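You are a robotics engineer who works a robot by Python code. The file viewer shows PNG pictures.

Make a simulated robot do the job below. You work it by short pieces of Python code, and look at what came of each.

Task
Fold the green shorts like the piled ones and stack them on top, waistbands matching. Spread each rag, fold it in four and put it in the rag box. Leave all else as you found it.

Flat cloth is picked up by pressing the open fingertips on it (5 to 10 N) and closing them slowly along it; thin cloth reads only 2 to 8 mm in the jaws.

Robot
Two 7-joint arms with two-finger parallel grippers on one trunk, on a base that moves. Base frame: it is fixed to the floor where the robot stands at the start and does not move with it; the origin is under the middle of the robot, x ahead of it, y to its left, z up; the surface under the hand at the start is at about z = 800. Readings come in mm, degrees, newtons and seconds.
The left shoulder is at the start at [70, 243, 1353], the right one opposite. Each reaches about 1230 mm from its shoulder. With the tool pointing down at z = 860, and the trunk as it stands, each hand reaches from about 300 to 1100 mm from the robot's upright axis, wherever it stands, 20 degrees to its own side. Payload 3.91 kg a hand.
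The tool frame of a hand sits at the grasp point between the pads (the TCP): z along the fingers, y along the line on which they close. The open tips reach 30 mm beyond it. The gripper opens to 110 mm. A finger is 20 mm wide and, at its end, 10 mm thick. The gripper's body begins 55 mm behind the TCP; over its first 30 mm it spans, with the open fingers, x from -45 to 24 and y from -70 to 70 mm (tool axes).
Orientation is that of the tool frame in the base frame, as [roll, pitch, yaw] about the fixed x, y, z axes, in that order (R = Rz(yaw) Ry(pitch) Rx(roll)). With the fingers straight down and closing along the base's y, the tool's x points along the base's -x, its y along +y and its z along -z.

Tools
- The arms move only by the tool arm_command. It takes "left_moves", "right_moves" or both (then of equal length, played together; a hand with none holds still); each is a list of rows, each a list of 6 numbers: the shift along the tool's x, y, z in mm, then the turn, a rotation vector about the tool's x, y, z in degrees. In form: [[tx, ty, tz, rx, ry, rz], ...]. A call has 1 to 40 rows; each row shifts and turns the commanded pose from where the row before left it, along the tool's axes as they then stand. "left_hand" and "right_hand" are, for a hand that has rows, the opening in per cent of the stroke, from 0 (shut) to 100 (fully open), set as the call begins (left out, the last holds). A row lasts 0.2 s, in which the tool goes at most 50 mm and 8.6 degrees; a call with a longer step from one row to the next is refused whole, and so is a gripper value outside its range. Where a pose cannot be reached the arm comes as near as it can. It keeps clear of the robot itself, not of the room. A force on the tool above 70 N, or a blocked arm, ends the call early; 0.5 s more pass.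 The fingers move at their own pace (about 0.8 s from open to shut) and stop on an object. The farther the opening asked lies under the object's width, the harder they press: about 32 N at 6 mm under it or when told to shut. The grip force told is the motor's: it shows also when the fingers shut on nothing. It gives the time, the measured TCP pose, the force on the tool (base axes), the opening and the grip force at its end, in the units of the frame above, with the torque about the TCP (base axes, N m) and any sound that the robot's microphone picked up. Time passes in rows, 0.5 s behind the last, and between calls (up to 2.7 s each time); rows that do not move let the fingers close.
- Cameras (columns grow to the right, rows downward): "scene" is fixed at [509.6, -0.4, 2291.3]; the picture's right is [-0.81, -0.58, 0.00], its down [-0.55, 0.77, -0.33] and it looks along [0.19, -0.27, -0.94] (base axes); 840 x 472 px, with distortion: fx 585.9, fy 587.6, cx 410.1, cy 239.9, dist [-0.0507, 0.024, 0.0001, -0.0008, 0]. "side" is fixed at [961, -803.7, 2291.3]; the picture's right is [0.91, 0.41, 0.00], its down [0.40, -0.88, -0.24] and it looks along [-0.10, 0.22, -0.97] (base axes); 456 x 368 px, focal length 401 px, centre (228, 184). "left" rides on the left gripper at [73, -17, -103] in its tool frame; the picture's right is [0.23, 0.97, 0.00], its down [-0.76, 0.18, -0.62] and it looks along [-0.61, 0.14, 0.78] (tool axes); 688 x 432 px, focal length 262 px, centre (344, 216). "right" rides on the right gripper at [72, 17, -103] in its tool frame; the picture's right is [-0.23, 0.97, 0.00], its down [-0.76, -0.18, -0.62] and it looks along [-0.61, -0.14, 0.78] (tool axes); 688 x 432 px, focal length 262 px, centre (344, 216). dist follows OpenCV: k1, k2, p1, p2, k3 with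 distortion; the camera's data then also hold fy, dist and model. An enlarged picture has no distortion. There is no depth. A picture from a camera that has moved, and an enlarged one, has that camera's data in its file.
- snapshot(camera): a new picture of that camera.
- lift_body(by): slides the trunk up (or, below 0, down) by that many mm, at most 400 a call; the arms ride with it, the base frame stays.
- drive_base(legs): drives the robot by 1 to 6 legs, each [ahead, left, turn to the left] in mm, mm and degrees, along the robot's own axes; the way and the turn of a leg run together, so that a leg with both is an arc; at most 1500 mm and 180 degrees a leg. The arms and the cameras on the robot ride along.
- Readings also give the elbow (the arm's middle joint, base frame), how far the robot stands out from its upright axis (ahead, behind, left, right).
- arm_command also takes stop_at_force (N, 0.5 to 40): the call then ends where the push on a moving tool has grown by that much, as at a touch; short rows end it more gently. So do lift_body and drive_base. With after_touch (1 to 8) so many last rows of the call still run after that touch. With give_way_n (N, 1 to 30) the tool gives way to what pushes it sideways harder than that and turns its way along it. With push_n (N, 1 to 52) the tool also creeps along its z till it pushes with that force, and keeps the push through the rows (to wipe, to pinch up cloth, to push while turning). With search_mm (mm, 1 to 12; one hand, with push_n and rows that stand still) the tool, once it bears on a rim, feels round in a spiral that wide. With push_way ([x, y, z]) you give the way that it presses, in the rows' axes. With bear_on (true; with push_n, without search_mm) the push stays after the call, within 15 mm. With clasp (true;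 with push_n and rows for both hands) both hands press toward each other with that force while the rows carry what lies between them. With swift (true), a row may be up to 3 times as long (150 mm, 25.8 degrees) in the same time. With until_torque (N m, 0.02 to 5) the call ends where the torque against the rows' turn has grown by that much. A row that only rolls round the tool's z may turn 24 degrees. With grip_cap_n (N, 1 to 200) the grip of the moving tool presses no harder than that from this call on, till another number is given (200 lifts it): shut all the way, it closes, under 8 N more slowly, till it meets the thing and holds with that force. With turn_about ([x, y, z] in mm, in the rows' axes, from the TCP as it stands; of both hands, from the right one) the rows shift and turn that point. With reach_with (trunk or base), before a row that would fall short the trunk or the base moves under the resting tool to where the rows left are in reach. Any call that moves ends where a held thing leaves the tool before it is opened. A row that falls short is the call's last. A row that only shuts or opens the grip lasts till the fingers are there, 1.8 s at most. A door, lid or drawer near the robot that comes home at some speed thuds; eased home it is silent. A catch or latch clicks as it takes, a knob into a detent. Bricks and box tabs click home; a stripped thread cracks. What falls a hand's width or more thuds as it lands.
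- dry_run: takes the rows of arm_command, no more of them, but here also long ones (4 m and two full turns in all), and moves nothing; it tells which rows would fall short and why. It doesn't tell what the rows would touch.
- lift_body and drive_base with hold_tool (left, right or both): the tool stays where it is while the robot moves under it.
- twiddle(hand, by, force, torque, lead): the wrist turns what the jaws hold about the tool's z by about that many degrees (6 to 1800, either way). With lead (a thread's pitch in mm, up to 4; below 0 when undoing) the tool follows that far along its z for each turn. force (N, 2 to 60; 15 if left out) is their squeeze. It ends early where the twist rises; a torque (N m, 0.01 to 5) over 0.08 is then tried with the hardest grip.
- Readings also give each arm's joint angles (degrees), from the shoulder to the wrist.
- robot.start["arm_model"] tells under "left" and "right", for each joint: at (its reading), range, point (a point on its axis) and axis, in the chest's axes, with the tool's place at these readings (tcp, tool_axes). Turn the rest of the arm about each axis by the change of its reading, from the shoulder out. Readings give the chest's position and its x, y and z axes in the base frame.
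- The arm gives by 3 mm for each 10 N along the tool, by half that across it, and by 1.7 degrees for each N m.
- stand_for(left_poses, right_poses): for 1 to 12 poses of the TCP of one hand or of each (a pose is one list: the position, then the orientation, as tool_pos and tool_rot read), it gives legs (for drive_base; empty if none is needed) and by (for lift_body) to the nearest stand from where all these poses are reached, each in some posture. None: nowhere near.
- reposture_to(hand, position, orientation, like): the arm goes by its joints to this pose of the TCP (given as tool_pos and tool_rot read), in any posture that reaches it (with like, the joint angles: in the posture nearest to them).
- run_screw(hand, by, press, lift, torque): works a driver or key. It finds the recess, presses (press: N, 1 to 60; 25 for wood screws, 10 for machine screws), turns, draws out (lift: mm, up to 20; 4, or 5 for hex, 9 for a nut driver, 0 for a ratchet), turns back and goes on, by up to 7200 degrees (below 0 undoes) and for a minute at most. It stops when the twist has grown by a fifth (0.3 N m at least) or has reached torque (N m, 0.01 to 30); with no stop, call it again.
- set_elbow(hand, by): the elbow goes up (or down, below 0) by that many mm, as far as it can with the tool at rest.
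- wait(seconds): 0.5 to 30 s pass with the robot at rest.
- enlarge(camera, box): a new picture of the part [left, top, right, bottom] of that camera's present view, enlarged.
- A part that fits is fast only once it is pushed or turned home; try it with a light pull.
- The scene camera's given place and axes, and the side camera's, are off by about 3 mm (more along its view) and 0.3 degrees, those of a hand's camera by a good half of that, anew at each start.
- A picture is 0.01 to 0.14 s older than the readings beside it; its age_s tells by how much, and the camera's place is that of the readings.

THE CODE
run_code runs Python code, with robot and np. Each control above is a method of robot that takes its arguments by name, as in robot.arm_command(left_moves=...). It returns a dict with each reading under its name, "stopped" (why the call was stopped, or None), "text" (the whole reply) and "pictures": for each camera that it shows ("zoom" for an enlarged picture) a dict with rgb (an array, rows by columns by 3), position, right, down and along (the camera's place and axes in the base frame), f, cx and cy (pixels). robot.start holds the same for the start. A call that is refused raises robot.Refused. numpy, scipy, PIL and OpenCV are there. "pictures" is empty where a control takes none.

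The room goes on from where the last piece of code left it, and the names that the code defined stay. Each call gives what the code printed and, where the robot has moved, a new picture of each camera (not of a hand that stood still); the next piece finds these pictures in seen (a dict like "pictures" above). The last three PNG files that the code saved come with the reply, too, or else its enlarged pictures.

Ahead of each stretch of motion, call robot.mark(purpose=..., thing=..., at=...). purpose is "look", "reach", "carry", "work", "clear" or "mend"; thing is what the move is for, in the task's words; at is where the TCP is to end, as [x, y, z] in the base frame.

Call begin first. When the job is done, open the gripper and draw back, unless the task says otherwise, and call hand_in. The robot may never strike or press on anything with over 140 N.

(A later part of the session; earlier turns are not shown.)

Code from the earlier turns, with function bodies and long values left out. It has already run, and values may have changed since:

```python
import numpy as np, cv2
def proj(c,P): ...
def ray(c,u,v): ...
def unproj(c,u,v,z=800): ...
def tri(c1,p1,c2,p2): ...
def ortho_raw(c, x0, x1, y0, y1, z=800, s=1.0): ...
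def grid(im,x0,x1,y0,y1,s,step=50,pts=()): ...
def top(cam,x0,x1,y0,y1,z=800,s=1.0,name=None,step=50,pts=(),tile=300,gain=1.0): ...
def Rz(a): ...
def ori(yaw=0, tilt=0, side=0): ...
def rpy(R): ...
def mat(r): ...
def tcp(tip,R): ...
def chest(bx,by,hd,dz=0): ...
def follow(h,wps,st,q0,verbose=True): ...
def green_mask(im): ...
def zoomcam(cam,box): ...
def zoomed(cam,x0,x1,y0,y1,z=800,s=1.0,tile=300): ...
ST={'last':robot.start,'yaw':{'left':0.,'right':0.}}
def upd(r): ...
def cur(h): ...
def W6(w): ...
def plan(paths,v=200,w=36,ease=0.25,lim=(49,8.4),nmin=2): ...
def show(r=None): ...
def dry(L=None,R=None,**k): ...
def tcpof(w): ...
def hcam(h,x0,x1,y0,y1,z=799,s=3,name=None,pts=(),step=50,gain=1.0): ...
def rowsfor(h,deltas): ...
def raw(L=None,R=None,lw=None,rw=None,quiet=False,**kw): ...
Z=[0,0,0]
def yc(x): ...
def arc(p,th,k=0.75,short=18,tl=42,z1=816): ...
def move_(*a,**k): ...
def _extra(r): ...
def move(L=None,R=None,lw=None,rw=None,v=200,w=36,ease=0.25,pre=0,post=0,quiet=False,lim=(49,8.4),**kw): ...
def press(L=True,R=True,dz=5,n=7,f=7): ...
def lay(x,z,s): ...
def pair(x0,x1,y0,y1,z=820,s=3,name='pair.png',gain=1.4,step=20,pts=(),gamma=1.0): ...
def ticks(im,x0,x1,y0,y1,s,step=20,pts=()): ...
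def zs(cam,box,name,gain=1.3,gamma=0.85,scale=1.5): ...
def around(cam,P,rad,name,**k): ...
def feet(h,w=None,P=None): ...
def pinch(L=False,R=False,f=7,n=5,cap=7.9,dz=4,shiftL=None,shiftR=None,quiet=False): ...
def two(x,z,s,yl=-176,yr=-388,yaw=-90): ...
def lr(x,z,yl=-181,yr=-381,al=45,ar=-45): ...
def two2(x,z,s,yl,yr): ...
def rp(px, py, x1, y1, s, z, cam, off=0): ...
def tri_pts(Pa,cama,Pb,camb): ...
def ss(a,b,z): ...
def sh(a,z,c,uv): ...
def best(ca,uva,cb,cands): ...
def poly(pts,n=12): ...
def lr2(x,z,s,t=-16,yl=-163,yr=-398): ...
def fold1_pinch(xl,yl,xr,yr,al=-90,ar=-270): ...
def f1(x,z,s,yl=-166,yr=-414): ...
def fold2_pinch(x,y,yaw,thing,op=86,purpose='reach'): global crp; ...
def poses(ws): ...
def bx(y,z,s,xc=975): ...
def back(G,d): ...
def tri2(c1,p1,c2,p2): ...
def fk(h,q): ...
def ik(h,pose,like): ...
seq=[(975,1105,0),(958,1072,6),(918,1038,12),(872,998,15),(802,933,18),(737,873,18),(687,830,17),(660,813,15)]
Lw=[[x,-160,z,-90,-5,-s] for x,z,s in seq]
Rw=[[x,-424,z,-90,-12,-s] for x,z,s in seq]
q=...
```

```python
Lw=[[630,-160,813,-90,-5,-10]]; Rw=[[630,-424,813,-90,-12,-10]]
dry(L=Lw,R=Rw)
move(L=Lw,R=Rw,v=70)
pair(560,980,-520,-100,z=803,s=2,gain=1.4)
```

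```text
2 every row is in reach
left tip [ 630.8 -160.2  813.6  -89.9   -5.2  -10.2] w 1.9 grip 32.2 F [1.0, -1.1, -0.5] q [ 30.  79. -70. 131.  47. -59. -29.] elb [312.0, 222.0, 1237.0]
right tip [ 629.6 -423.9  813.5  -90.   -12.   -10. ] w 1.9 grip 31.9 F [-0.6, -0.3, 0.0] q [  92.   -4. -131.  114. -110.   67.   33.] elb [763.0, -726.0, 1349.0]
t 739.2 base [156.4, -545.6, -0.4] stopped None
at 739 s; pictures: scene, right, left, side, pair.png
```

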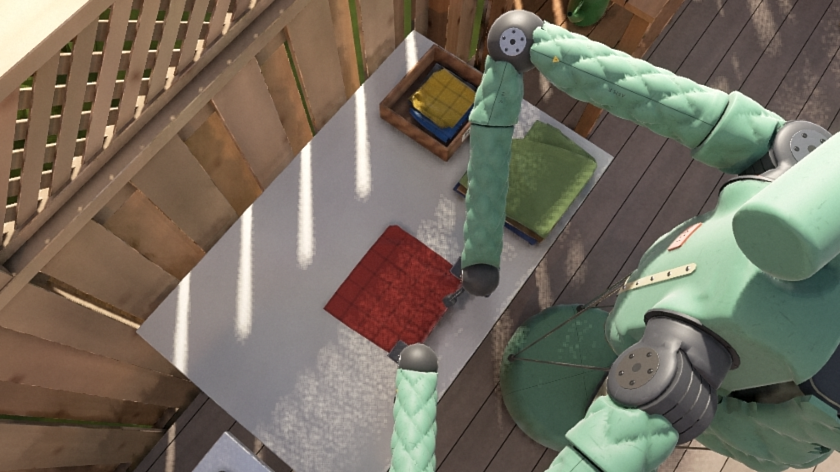

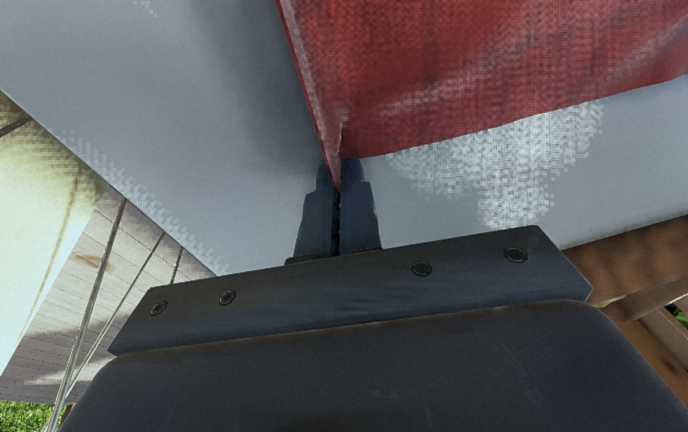

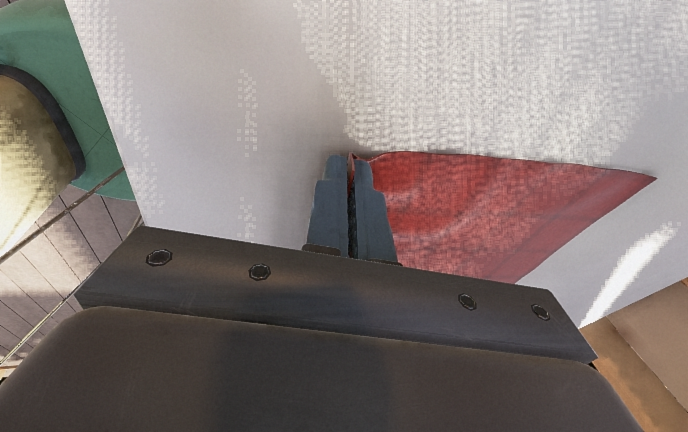

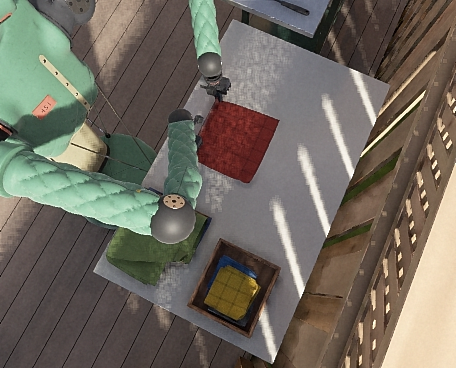

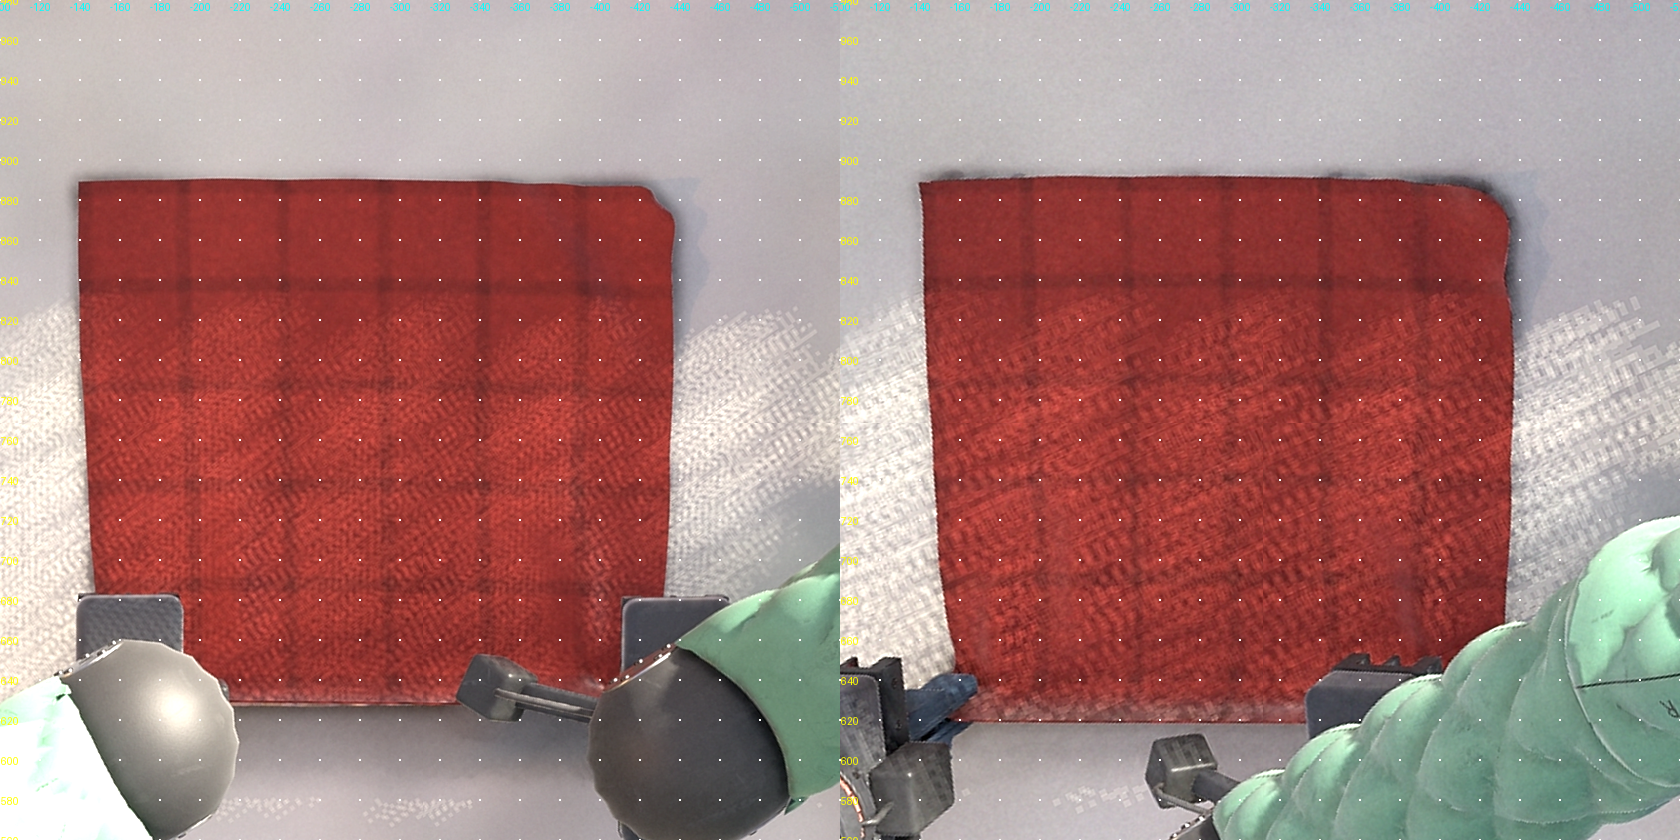

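```python
Lw=[[621,-157,813,-90,-5,-10],[611,-154,820,-90,-5,-10],[630,-150,880,-90,0,-4]]
Rw=[[621,-427,813,-90,-12,-10],[611,-430,820,-90,-10,-10],[630,-440,880,-90,2,-4]]
dry(L=Lw,R=Rw)
robot.mark(purpose='clear',thing='red rag',at=tcpof(Rw[-1]))
move(L=Lw,R=Rw,lw=26,rw=26,v=90,pre=3)
pair(540,960,-520,-100,z=803,s=2,gain=1.4)
```

```text
3 every row is in reach
left tip [ 630.1 -149.5  880.   -89.9    0.2   -4. ] w 25.9 grip 0.1 F [0.7, -1.0, -0.5] q [ 35.  80. -66. 134.  57. -72. -32.] elb [317.0, 225.0, 1256.0]
right tip [ 630.3 -440.1  880.2  -89.8    2.1   -4.1] w 25.9 grip 0.0 F [-1.0, -0.2, 0.1] q [  96.    8. -127.  123. -112.   56.   31.] elb [763.0, -833.0, 1389.0]
t 741.6 base [156.4, -545.6, -0.4] stopped None
at 742 s; pictures: scene, right, left, side, pair.png
```

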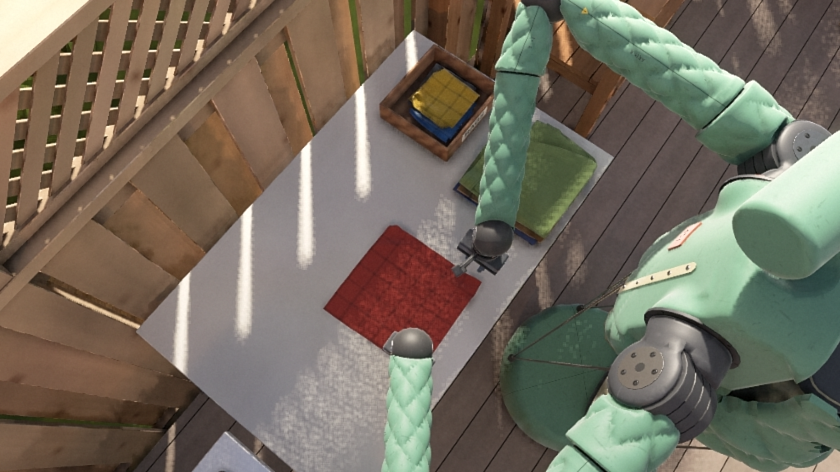

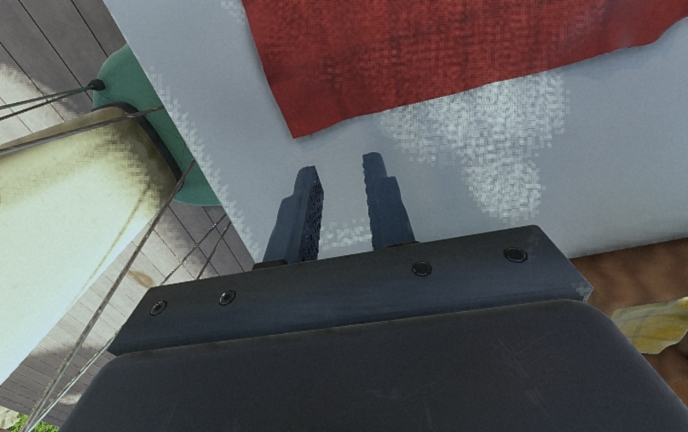

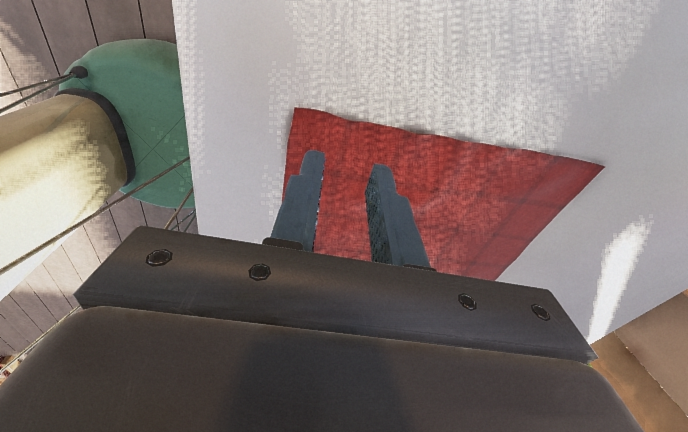

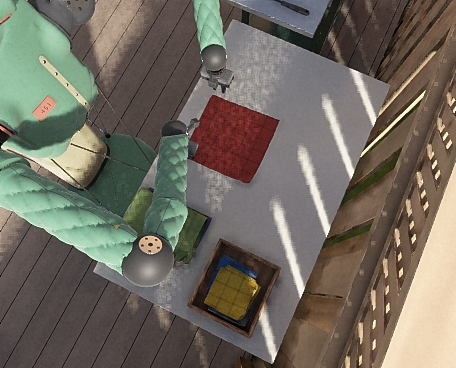

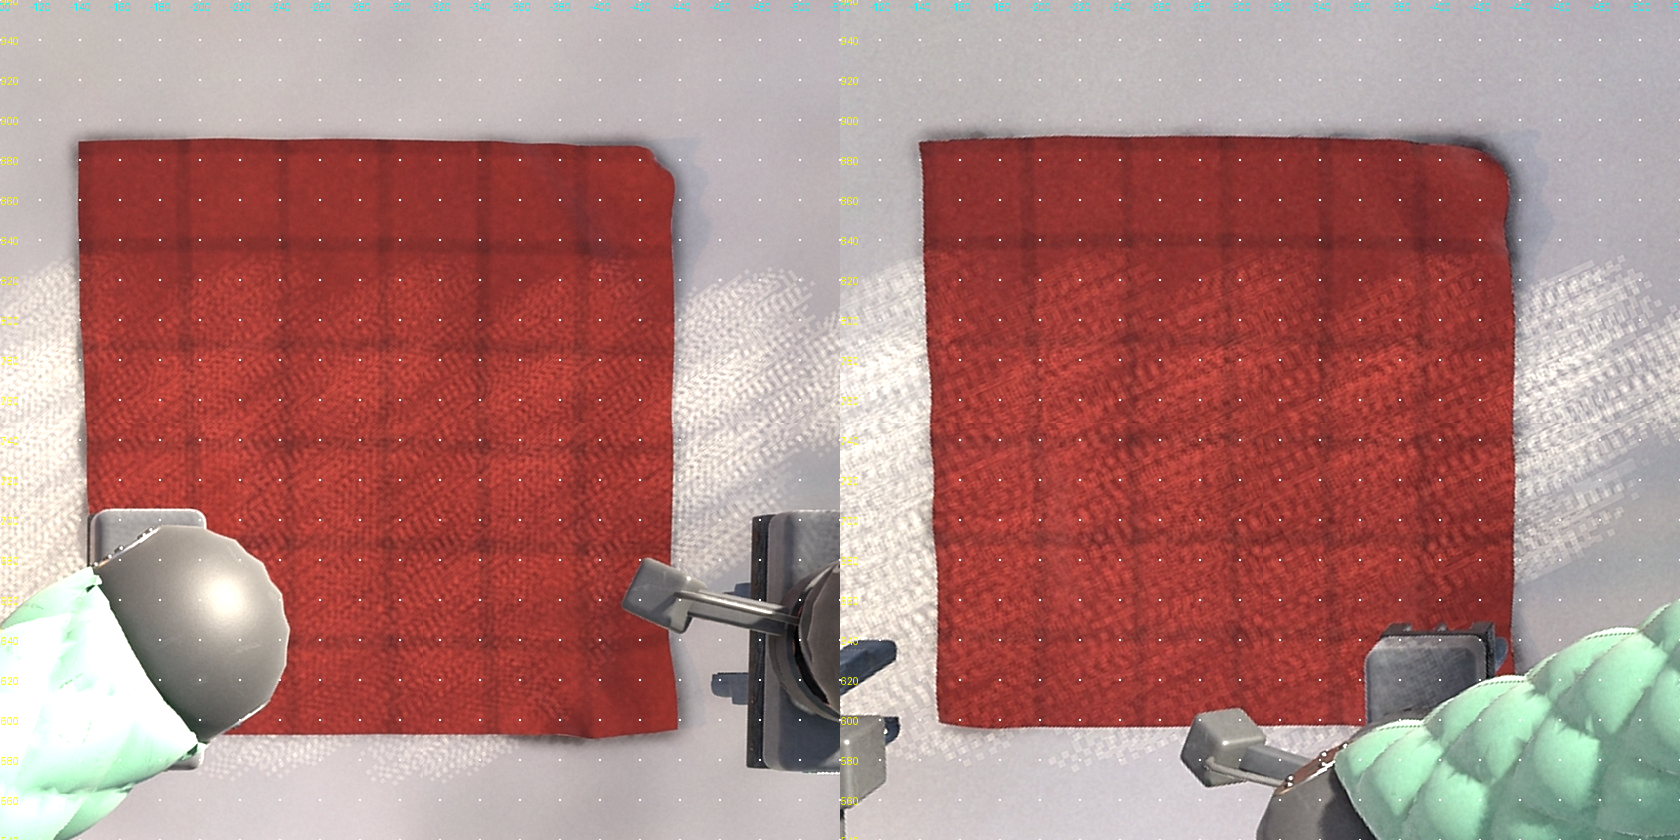

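```python
Lw=[[722,-163,862,-90,0,0],[739,-165,835,-90,0,0],[739,-165,809.5,-90,0,0]]
Rw=[[722,-420,862,-90,0,0],[739,-416,835,-90,0,0],[739,-416,809.5,-90,0,0]]
Lu=[[739,-165,850,-90,0,5],[739,-165,905,-90,0,15],[739,-165,950,-90,0,25]]
Ru=[[739,-416,850,-90,0,5],[739,-416,905,-90,0,15],[739,-416,950,-90,0,25]]
seq=[(759,925,25),(804,908,25),(856,874,22),(899,836,18),(936,813,15)]
L2=[[x,-165,z,-90,0,s] for x,z,s in seq]; R2=[[x,-416,z,-90,0,s] for x,z,s in seq]
dry(L=Lw+Lu+L2,R=Rw+Ru+R2)
```

```text
17 every row is in reach
at 742 s; pictures: scene, side
```

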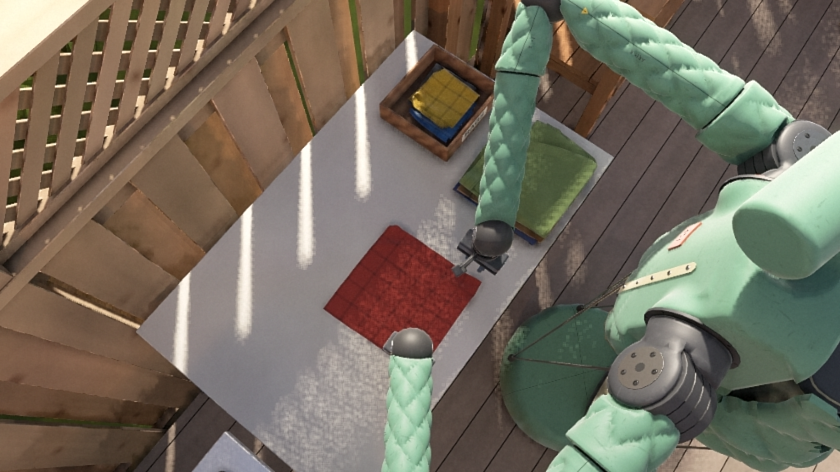

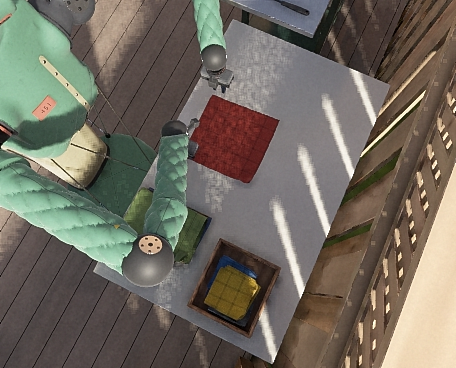

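```python
robot.mark(purpose='reach',thing='red rag (mid-line for the first fold)',at=tcpof(Lw[-1]))
move(L=Lw,R=Rw,lw=50,rw=50,v=120,quiet=True)
pinch(L=True,R=True,quiet=True)
raw(L=[Z]*2,R=[Z]*2,lw=0,rw=0,grip_cap_n=30)
if min(ST['last']['left_width'],ST['last']['right_width'])>1.5:
    robot.mark(purpose='work',thing='red rag (first fold)',at=tcpof(L2[-1]))
    move(L=Lu,R=Ru,v=110)
    c1=around('scene',[[739,-290,950],[739,-290,810]],120,'a.png',gain=1.4)
    cl=zs('left',[230,0,470,220],'b.png',gain=1.3)
```

```text
pressed [('left', np.float64(801.6), [-1.3, -1.1, 8.1]), ('right', np.float64(801.5), [-0.6, -1.1, 7.5])]
left tip [ 739.3 -165.8  801.6  -90.     0.2   -0.1] w 2.6 grip 12.4 F [0.3, 0.1, 6.8] q [ 39.  66. -68. 116.  60. -76. -40.] elb [399.0, 178.1, 1167.0]
right tip [ 738.9 -415.5  801.5  -90.1   -0.2   -0.2] w 2.6 grip 32.2 F [-2.1, 0.8, 9.3] q [  90.    6. -128.  103. -101.   53.   11.] elb [765.0, -814.0, 1332.0]
t 750.3 base [156.4, -545.6, -0.4] stopped None
left tip [ 739.4 -163.8  947.8  -89.9   -0.2   25.2] w 2.6 grip 11.7 F [0.6, -1.0, -0.6] q [  50.   64.  -64.  112.   89. -104.  -42.] elb [451.0, 166.0, 1195.0]
right tip [ 739.9 -416.3  948.1  -90.1    0.3   25.2] w 2.6 grip 32.0 F [-0.1, -0.3, 0.4] q [  92.   12. -115.  100.  -66.   69.  -14.] elb [759.0, -874.0, 1360.0]
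t 752.2 base [156.4, -545.6, -0.4] stopped None
at 753 s; pictures: scene, right, left, side, a.png, b.png
```

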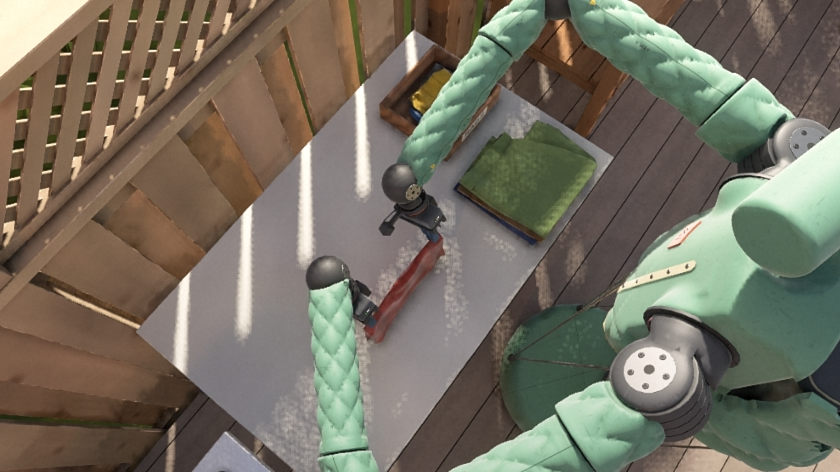

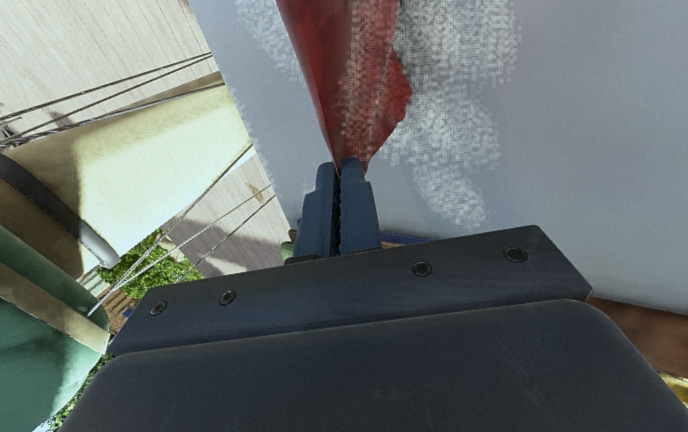

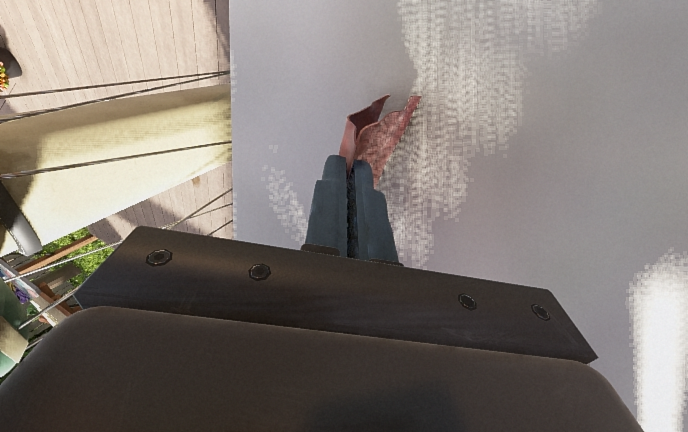

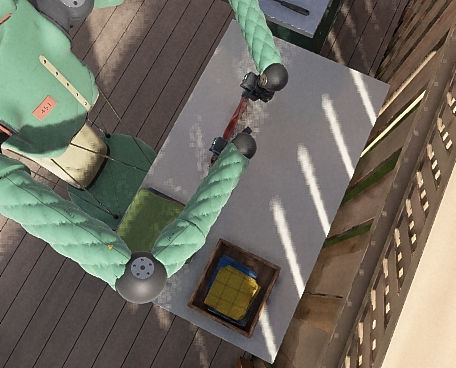

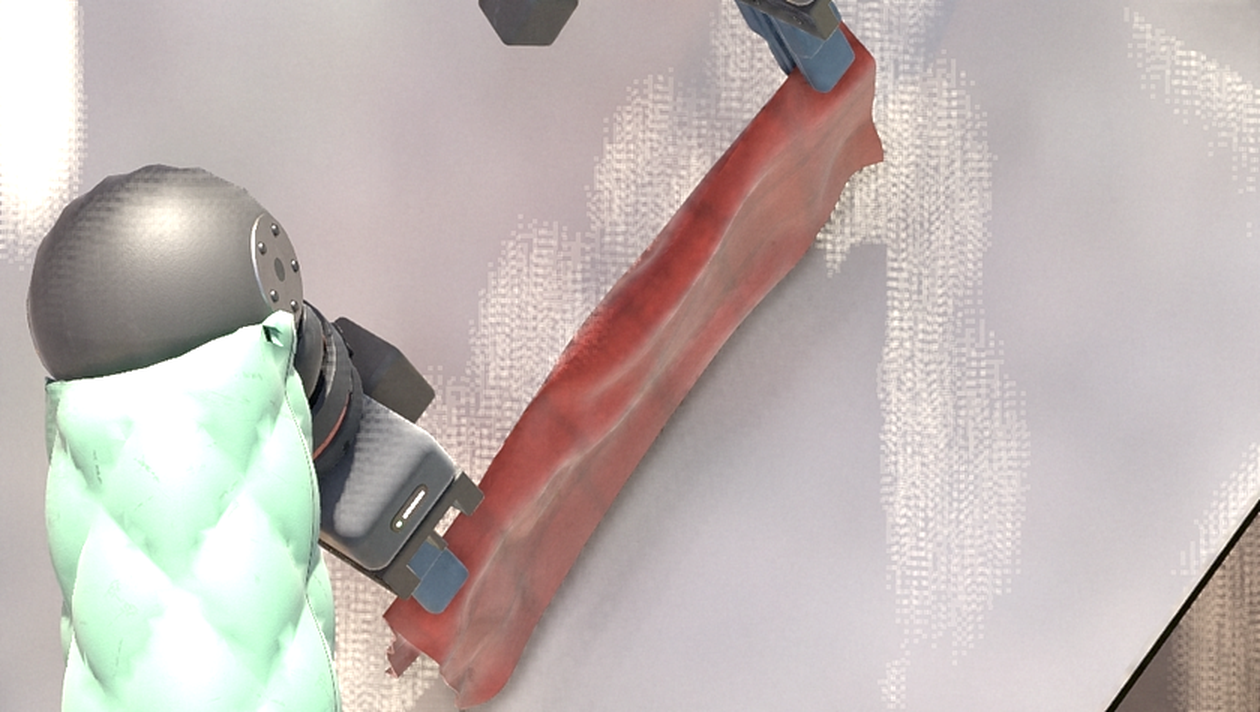

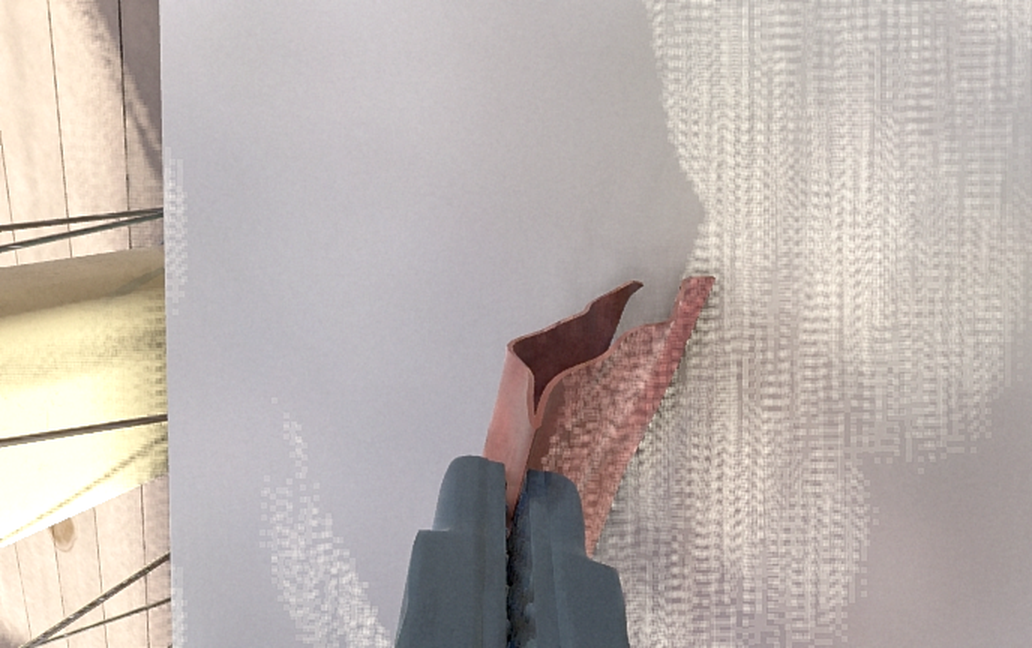

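```python
seq=[(768,932,25),(818,912,25),(872,876,22),(915,837,18),(952,813,15)]
L2=[[x,-165,z,-90,0,s] for x,z,s in seq]; R2=[[x,-416,z,-90,0,s] for x,z,s in seq]
move(L=L2,R=R2,v=110)
pair(720,1060,-470,-120,z=805,s=2.4,gain=1.4)
```

```text
left tip [ 951.6 -165.2  811.5  -90.     0.2   15.2] w 2.6 grip 11.7 F [0.8, -1.0, 0.0] q [ 54.  46. -67.  80.  74. -94. -58.] elb [562.0, 60.0, 1126.0]
right tip [ 952.  -416.9  811.4  -90.1   -0.4   15.2] w 2.6 grip 31.9 F [-0.5, -0.2, 0.7] q [  83.    4. -117.   66.  -72.   69.  -33.] elb [759.0, -792.0, 1267.0]
t 756.5 base [156.4, -545.6, -0.4] stopped None
at 757 s; pictures: scene, right, left, side, pair.png
```

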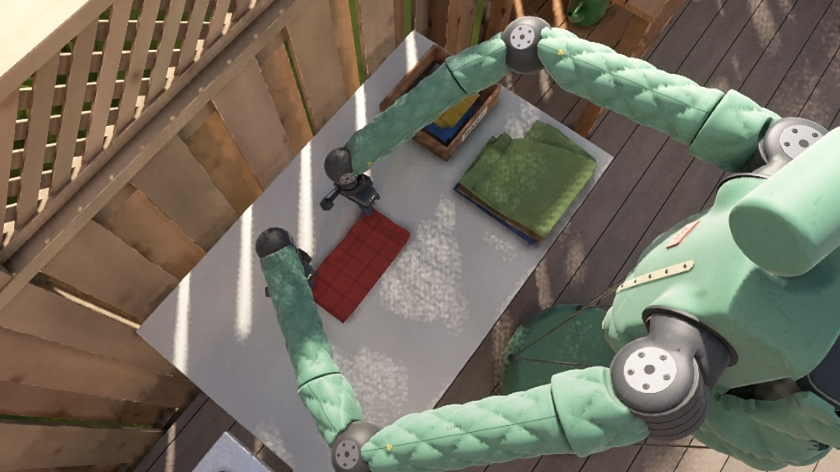

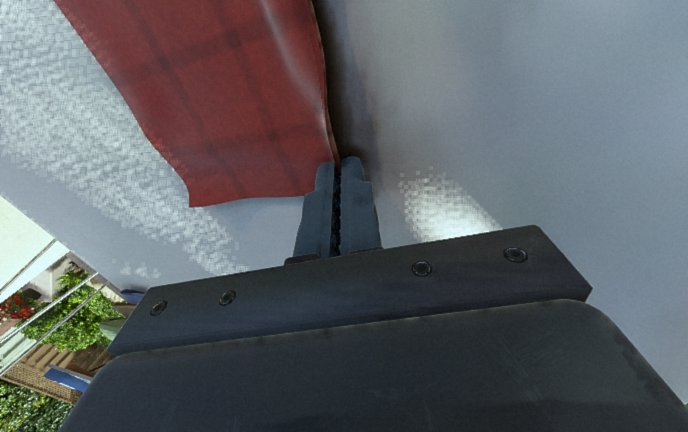

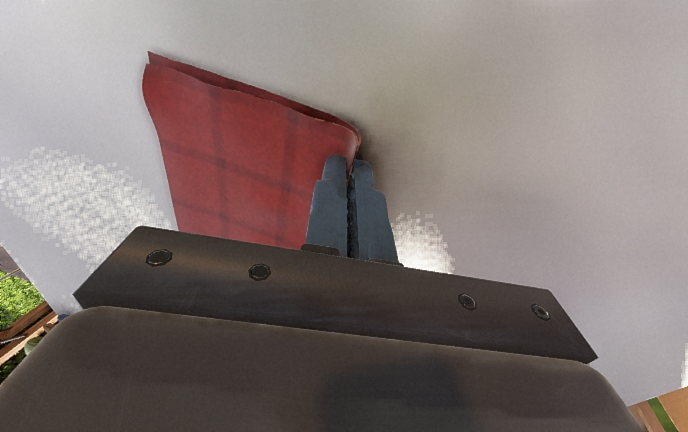

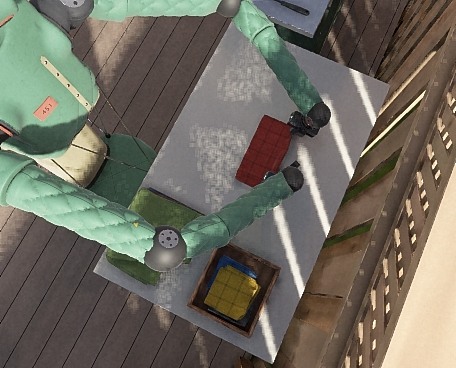

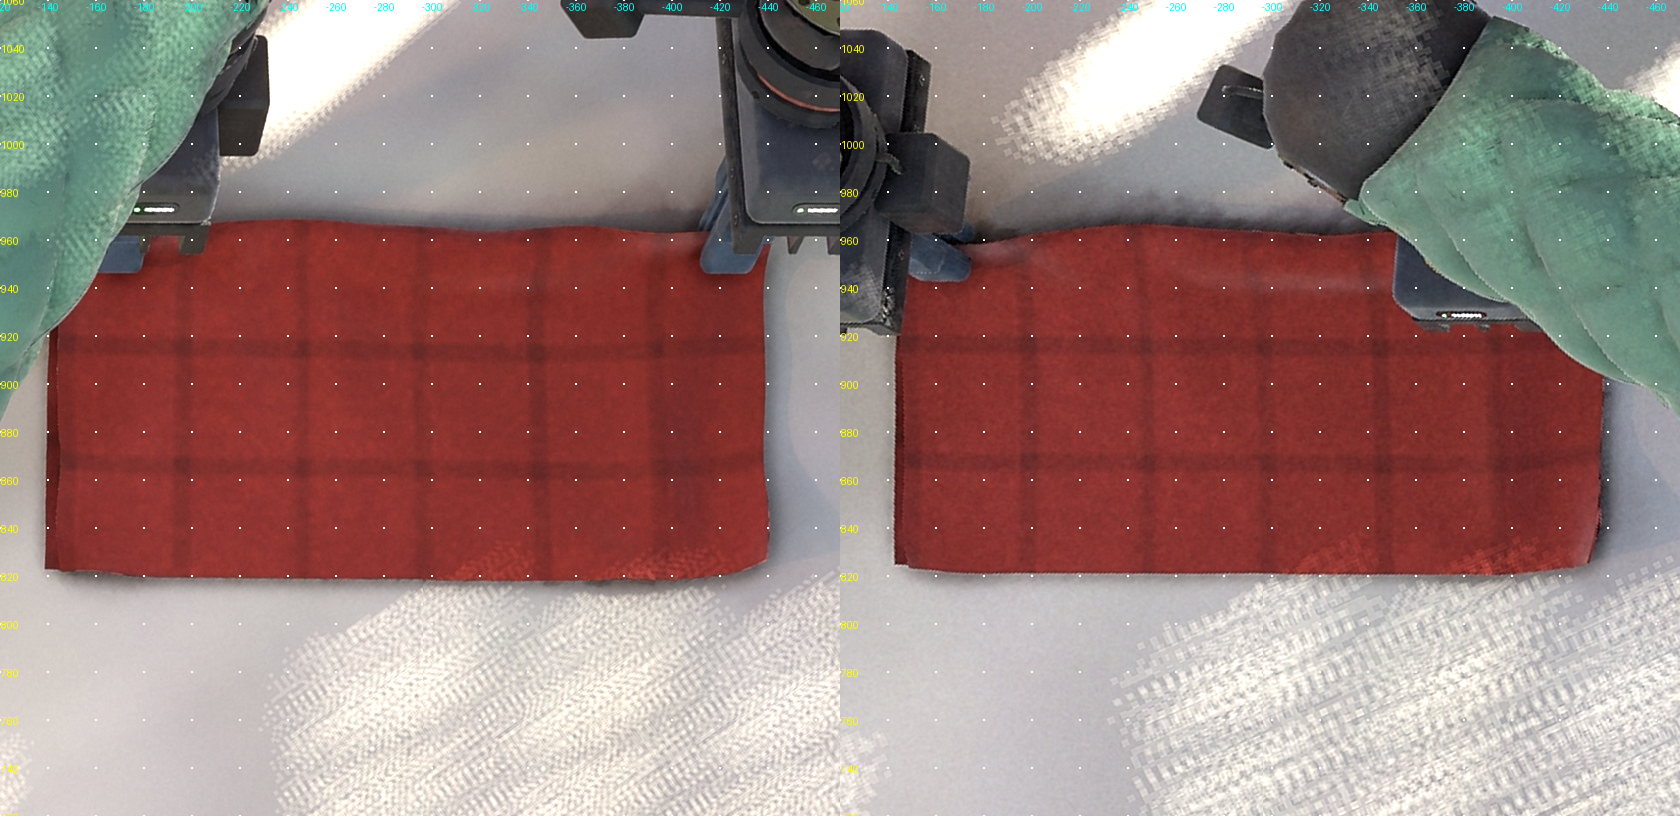

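```python
Lw=[[970,-162,835,-88,0,12],[930,-160,890,-65,0,5]]
Rw=[[970,-419,835,-92,0,12],[978,-425,890,-120,0,5]]
robot.mark(purpose='clear',thing='red rag',at=tcpof(Lw[-1]))
raw(L=[[4,0,0.5]]*3,R=[[4,0,0.5]]*3,lw=24,rw=24,quiet=True)
move(L=Lw,R=Rw,v=110)
pair(740,1060,-470,-120,z=806,s=2.4,gain=1.4)
cr=around('right',[[830,-430,805]],50,'a.png',gain=1.5,gamma=0.8)
```

```text
left tip [ 929.3 -159.9  889.5  -65.    -0.4    5. ] w 23.7 grip 0.0 F [0.4, -0.7, -0.4] q [ 51.  54. -61.  95.  72. -90. -29.] elb [512.0, 113.0, 1149.0]
right tip [ 979.  -424.1  889.7 -119.8   -0.4    5.1] w 24.3 grip 0.1 F [-0.8, -0.4, 0.2] q [  92.    7. -120.   75.  -75.   61.    2.] elb [765.0, -823.0, 1350.0]
t 760.5 base [156.4, -545.6, -0.4] stopped None
at 761 s; pictures: scene, right, left, side, pair.png, a.png
```

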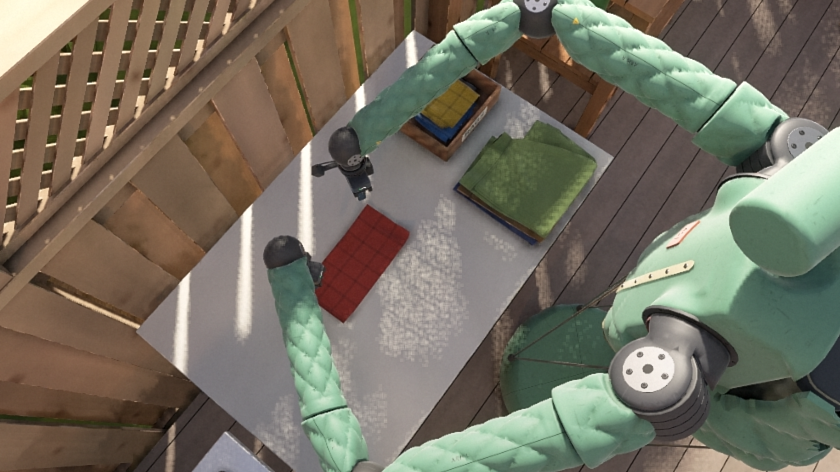

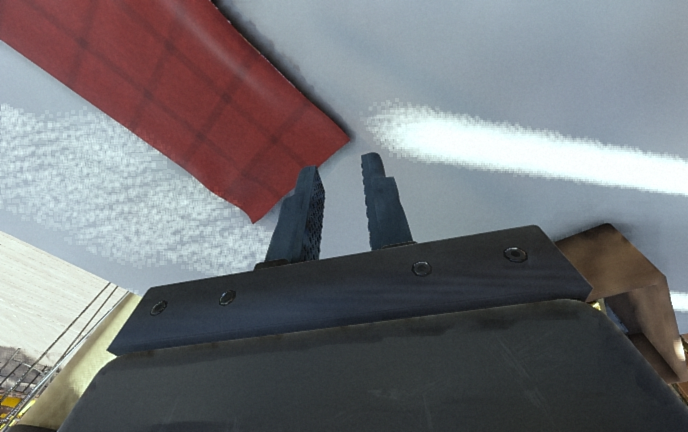

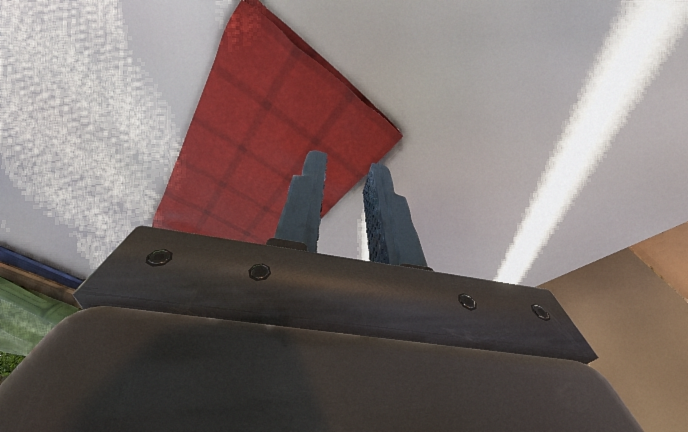

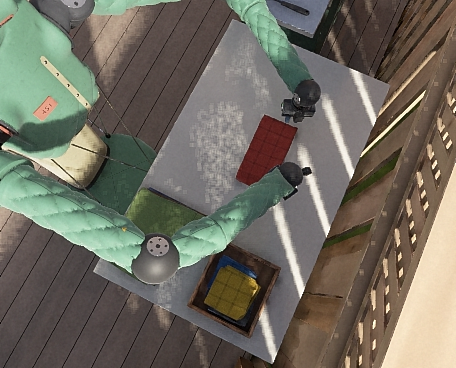

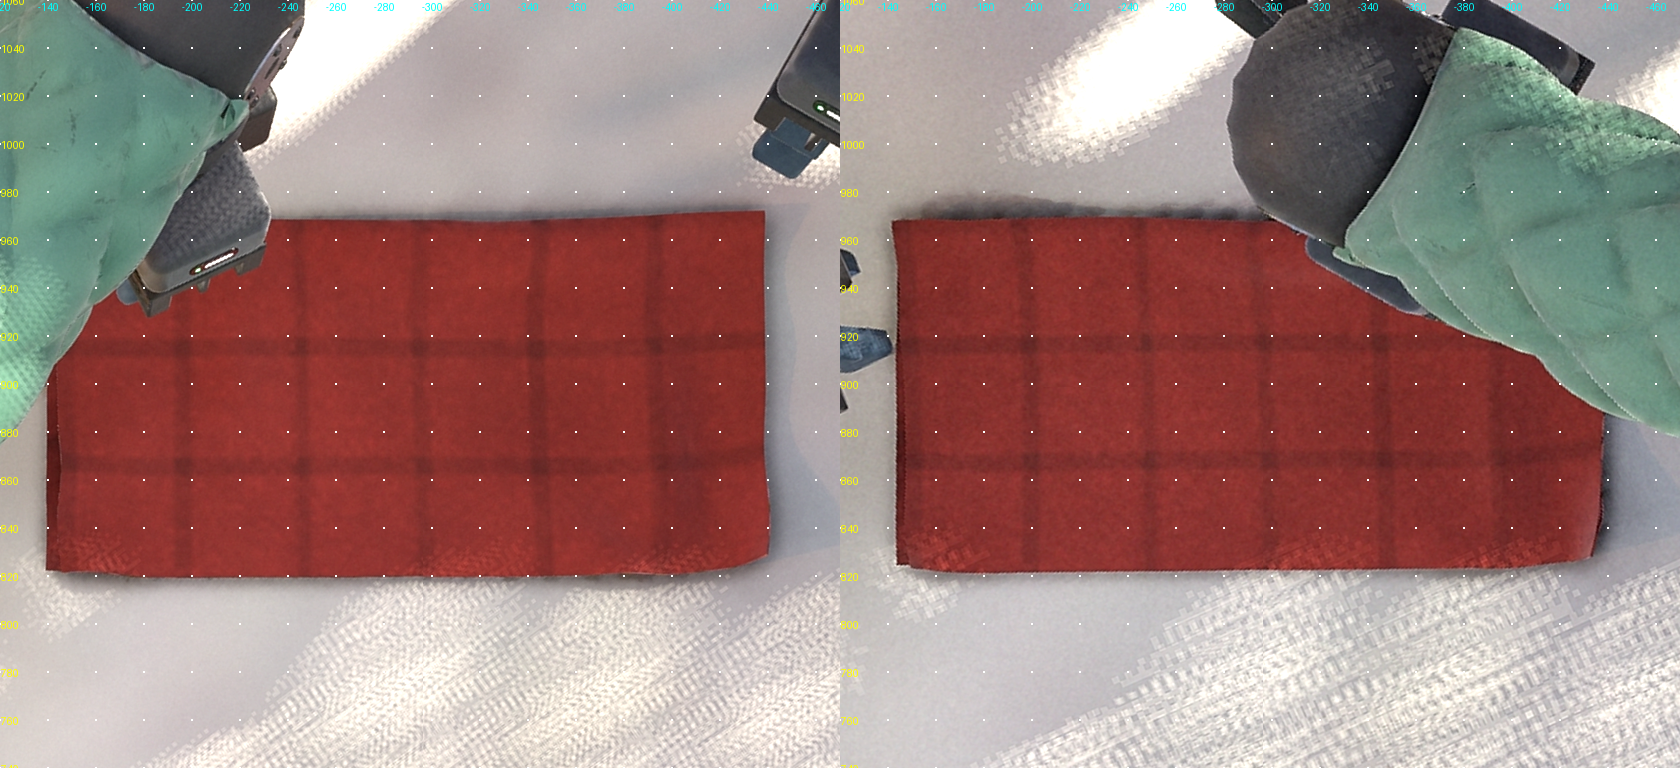

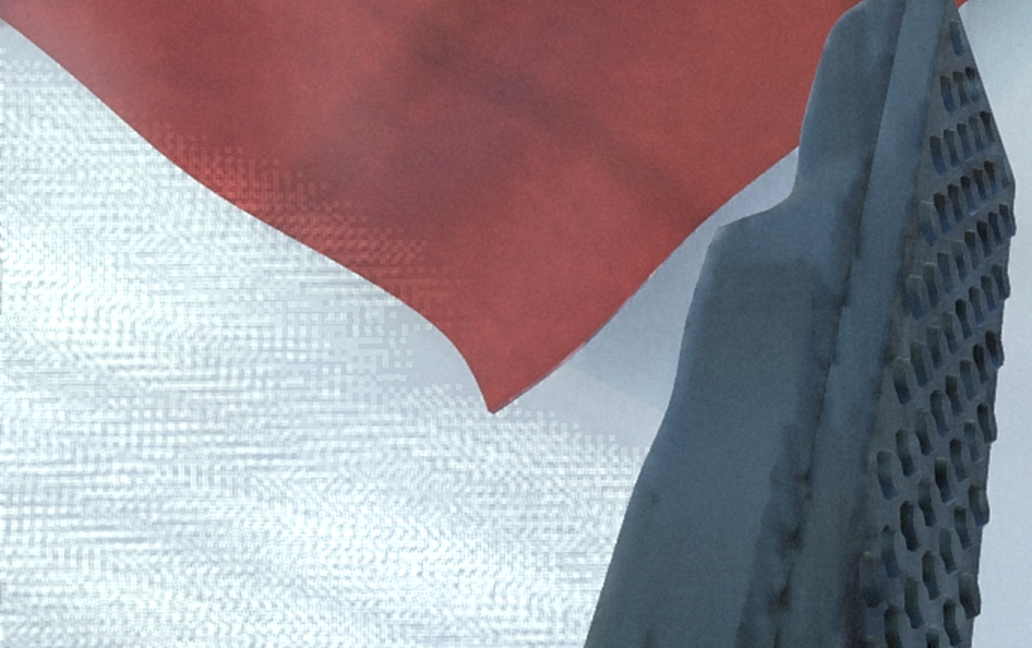

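```python
Lw=[[852,-195,885,-28,-3,0],[841,-270,858,-2,-7,0],[841,-292,835,0,-7,0],[841,-292,813,0,-7,0]]
Rw=[[978,-400,885,-155,-3,0],[956,-315,858,-178,-7,0],[953,-292,835,-180,-7,0],[953,-292,813,-180,-7,0]]
seqb=[(-480,1005,2,940),(-720,1015,3,985),(-880,1012,-4,990),(-975,1000,-8,990),(-978,960,-12,990),(-915,930,-17,990),(-858,902,-17,990),(-808,878,-13,990),(-768,860,-6,990)]
P=[bx(y,z,s,xc) for y,z,s,xc in seqb]
Lb=[p[0] for p in P]; Rb=[p[1] for p in P]
dry(L=Lw+[[841,-292,970,0,-7,0]]+Lb,R=Rw+[[953,-292,970,-180,-7,0]]+Rb,v=300)
```

```text
N 51 (first 40)
51 every row is in reach
at 761 s; pictures: scene, side
```

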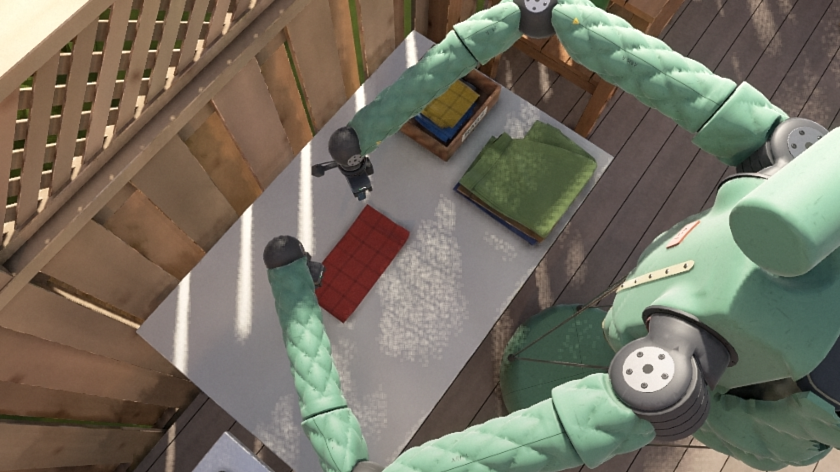

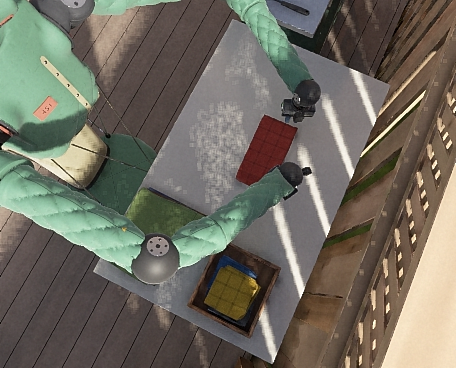

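```python
robot.mark(purpose='reach',thing='red rag (middle line for the second fold)',at=tcpof(Lw[-1]))
move(L=Lw,R=Rw,lw=60,rw=60,v=130,w=40)
pinch(L=True,R=True,f=8,quiet=True)
raw(L=[Z]*2,R=[Z]*2,lw=0,rw=0,grip_cap_n=30,quiet=True)
robot.mark(purpose='work',thing='red rag (second fold)',at=tcpof([841,-292,968,0,-7,0]))
move(L=[[841,-292,850,0,-7,0]],R=[[953,-292,850,-180,-7,0]],v=80)
cr=zs('right',[220,40,460,220],'a.png',gain=1.5)
cl=zs('left',[230,40,470,220],'b.png',gain=1.5)
```

```text
left tip [ 841.  -291.1  813.2   -0.3   -6.9   -0.2] w 59.5 grip 0.0 F [0.7, -0.6, -0.3] q [ 38.  49. -60. 110.  50. -85.  53.] elb [480.0, 85.0, 1068.0]
right tip [ 952.7 -292.1  812.8 -179.9   -7.3    0.1] w 60.5 grip 0.0 F [-0.7, -0.1, 0.5] q [  84.   -8. -122.   58.  -71.   64.   62.] elb [750.0, -679.0, 1278.0]
t 763.8 base [156.4, -545.6, -0.4] stopped None
pressed [('left', np.float64(803.6), [0.1, -0.1, 8.5]), ('right', np.float64(802.6), [-0.4, -1.4, 10.0])]
OFF left [ 0.4 -0.5 -3.3 -0.1  0.   0.3]
OFF right [-1.1  0.1 -3.1 -0.1 -0.1 -0.1]
left tip [ 841.4 -292.5  846.7   -0.1   -7.     0.3] w 3.8 grip 32.3 F [3.2, -0.9, -0.2] q [ 39.  50. -58. 113.  52. -88.  54.] elb [483.0, 89.0, 1076.0]
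right tip [ 951.9 -291.9  846.9 -180.1   -7.1   -0.1] w 3.8 grip 32.0 F [-3.2, -0.2, 0.2] q [  87.   -7. -121.   61.  -71.   65.   63.] elb [755.0, -689.0, 1302.0]
t 772.2 base [156.4, -545.6, -0.4] stopped None
at 772 s; pictures: scene, right, left, side, a.png, b.png
```

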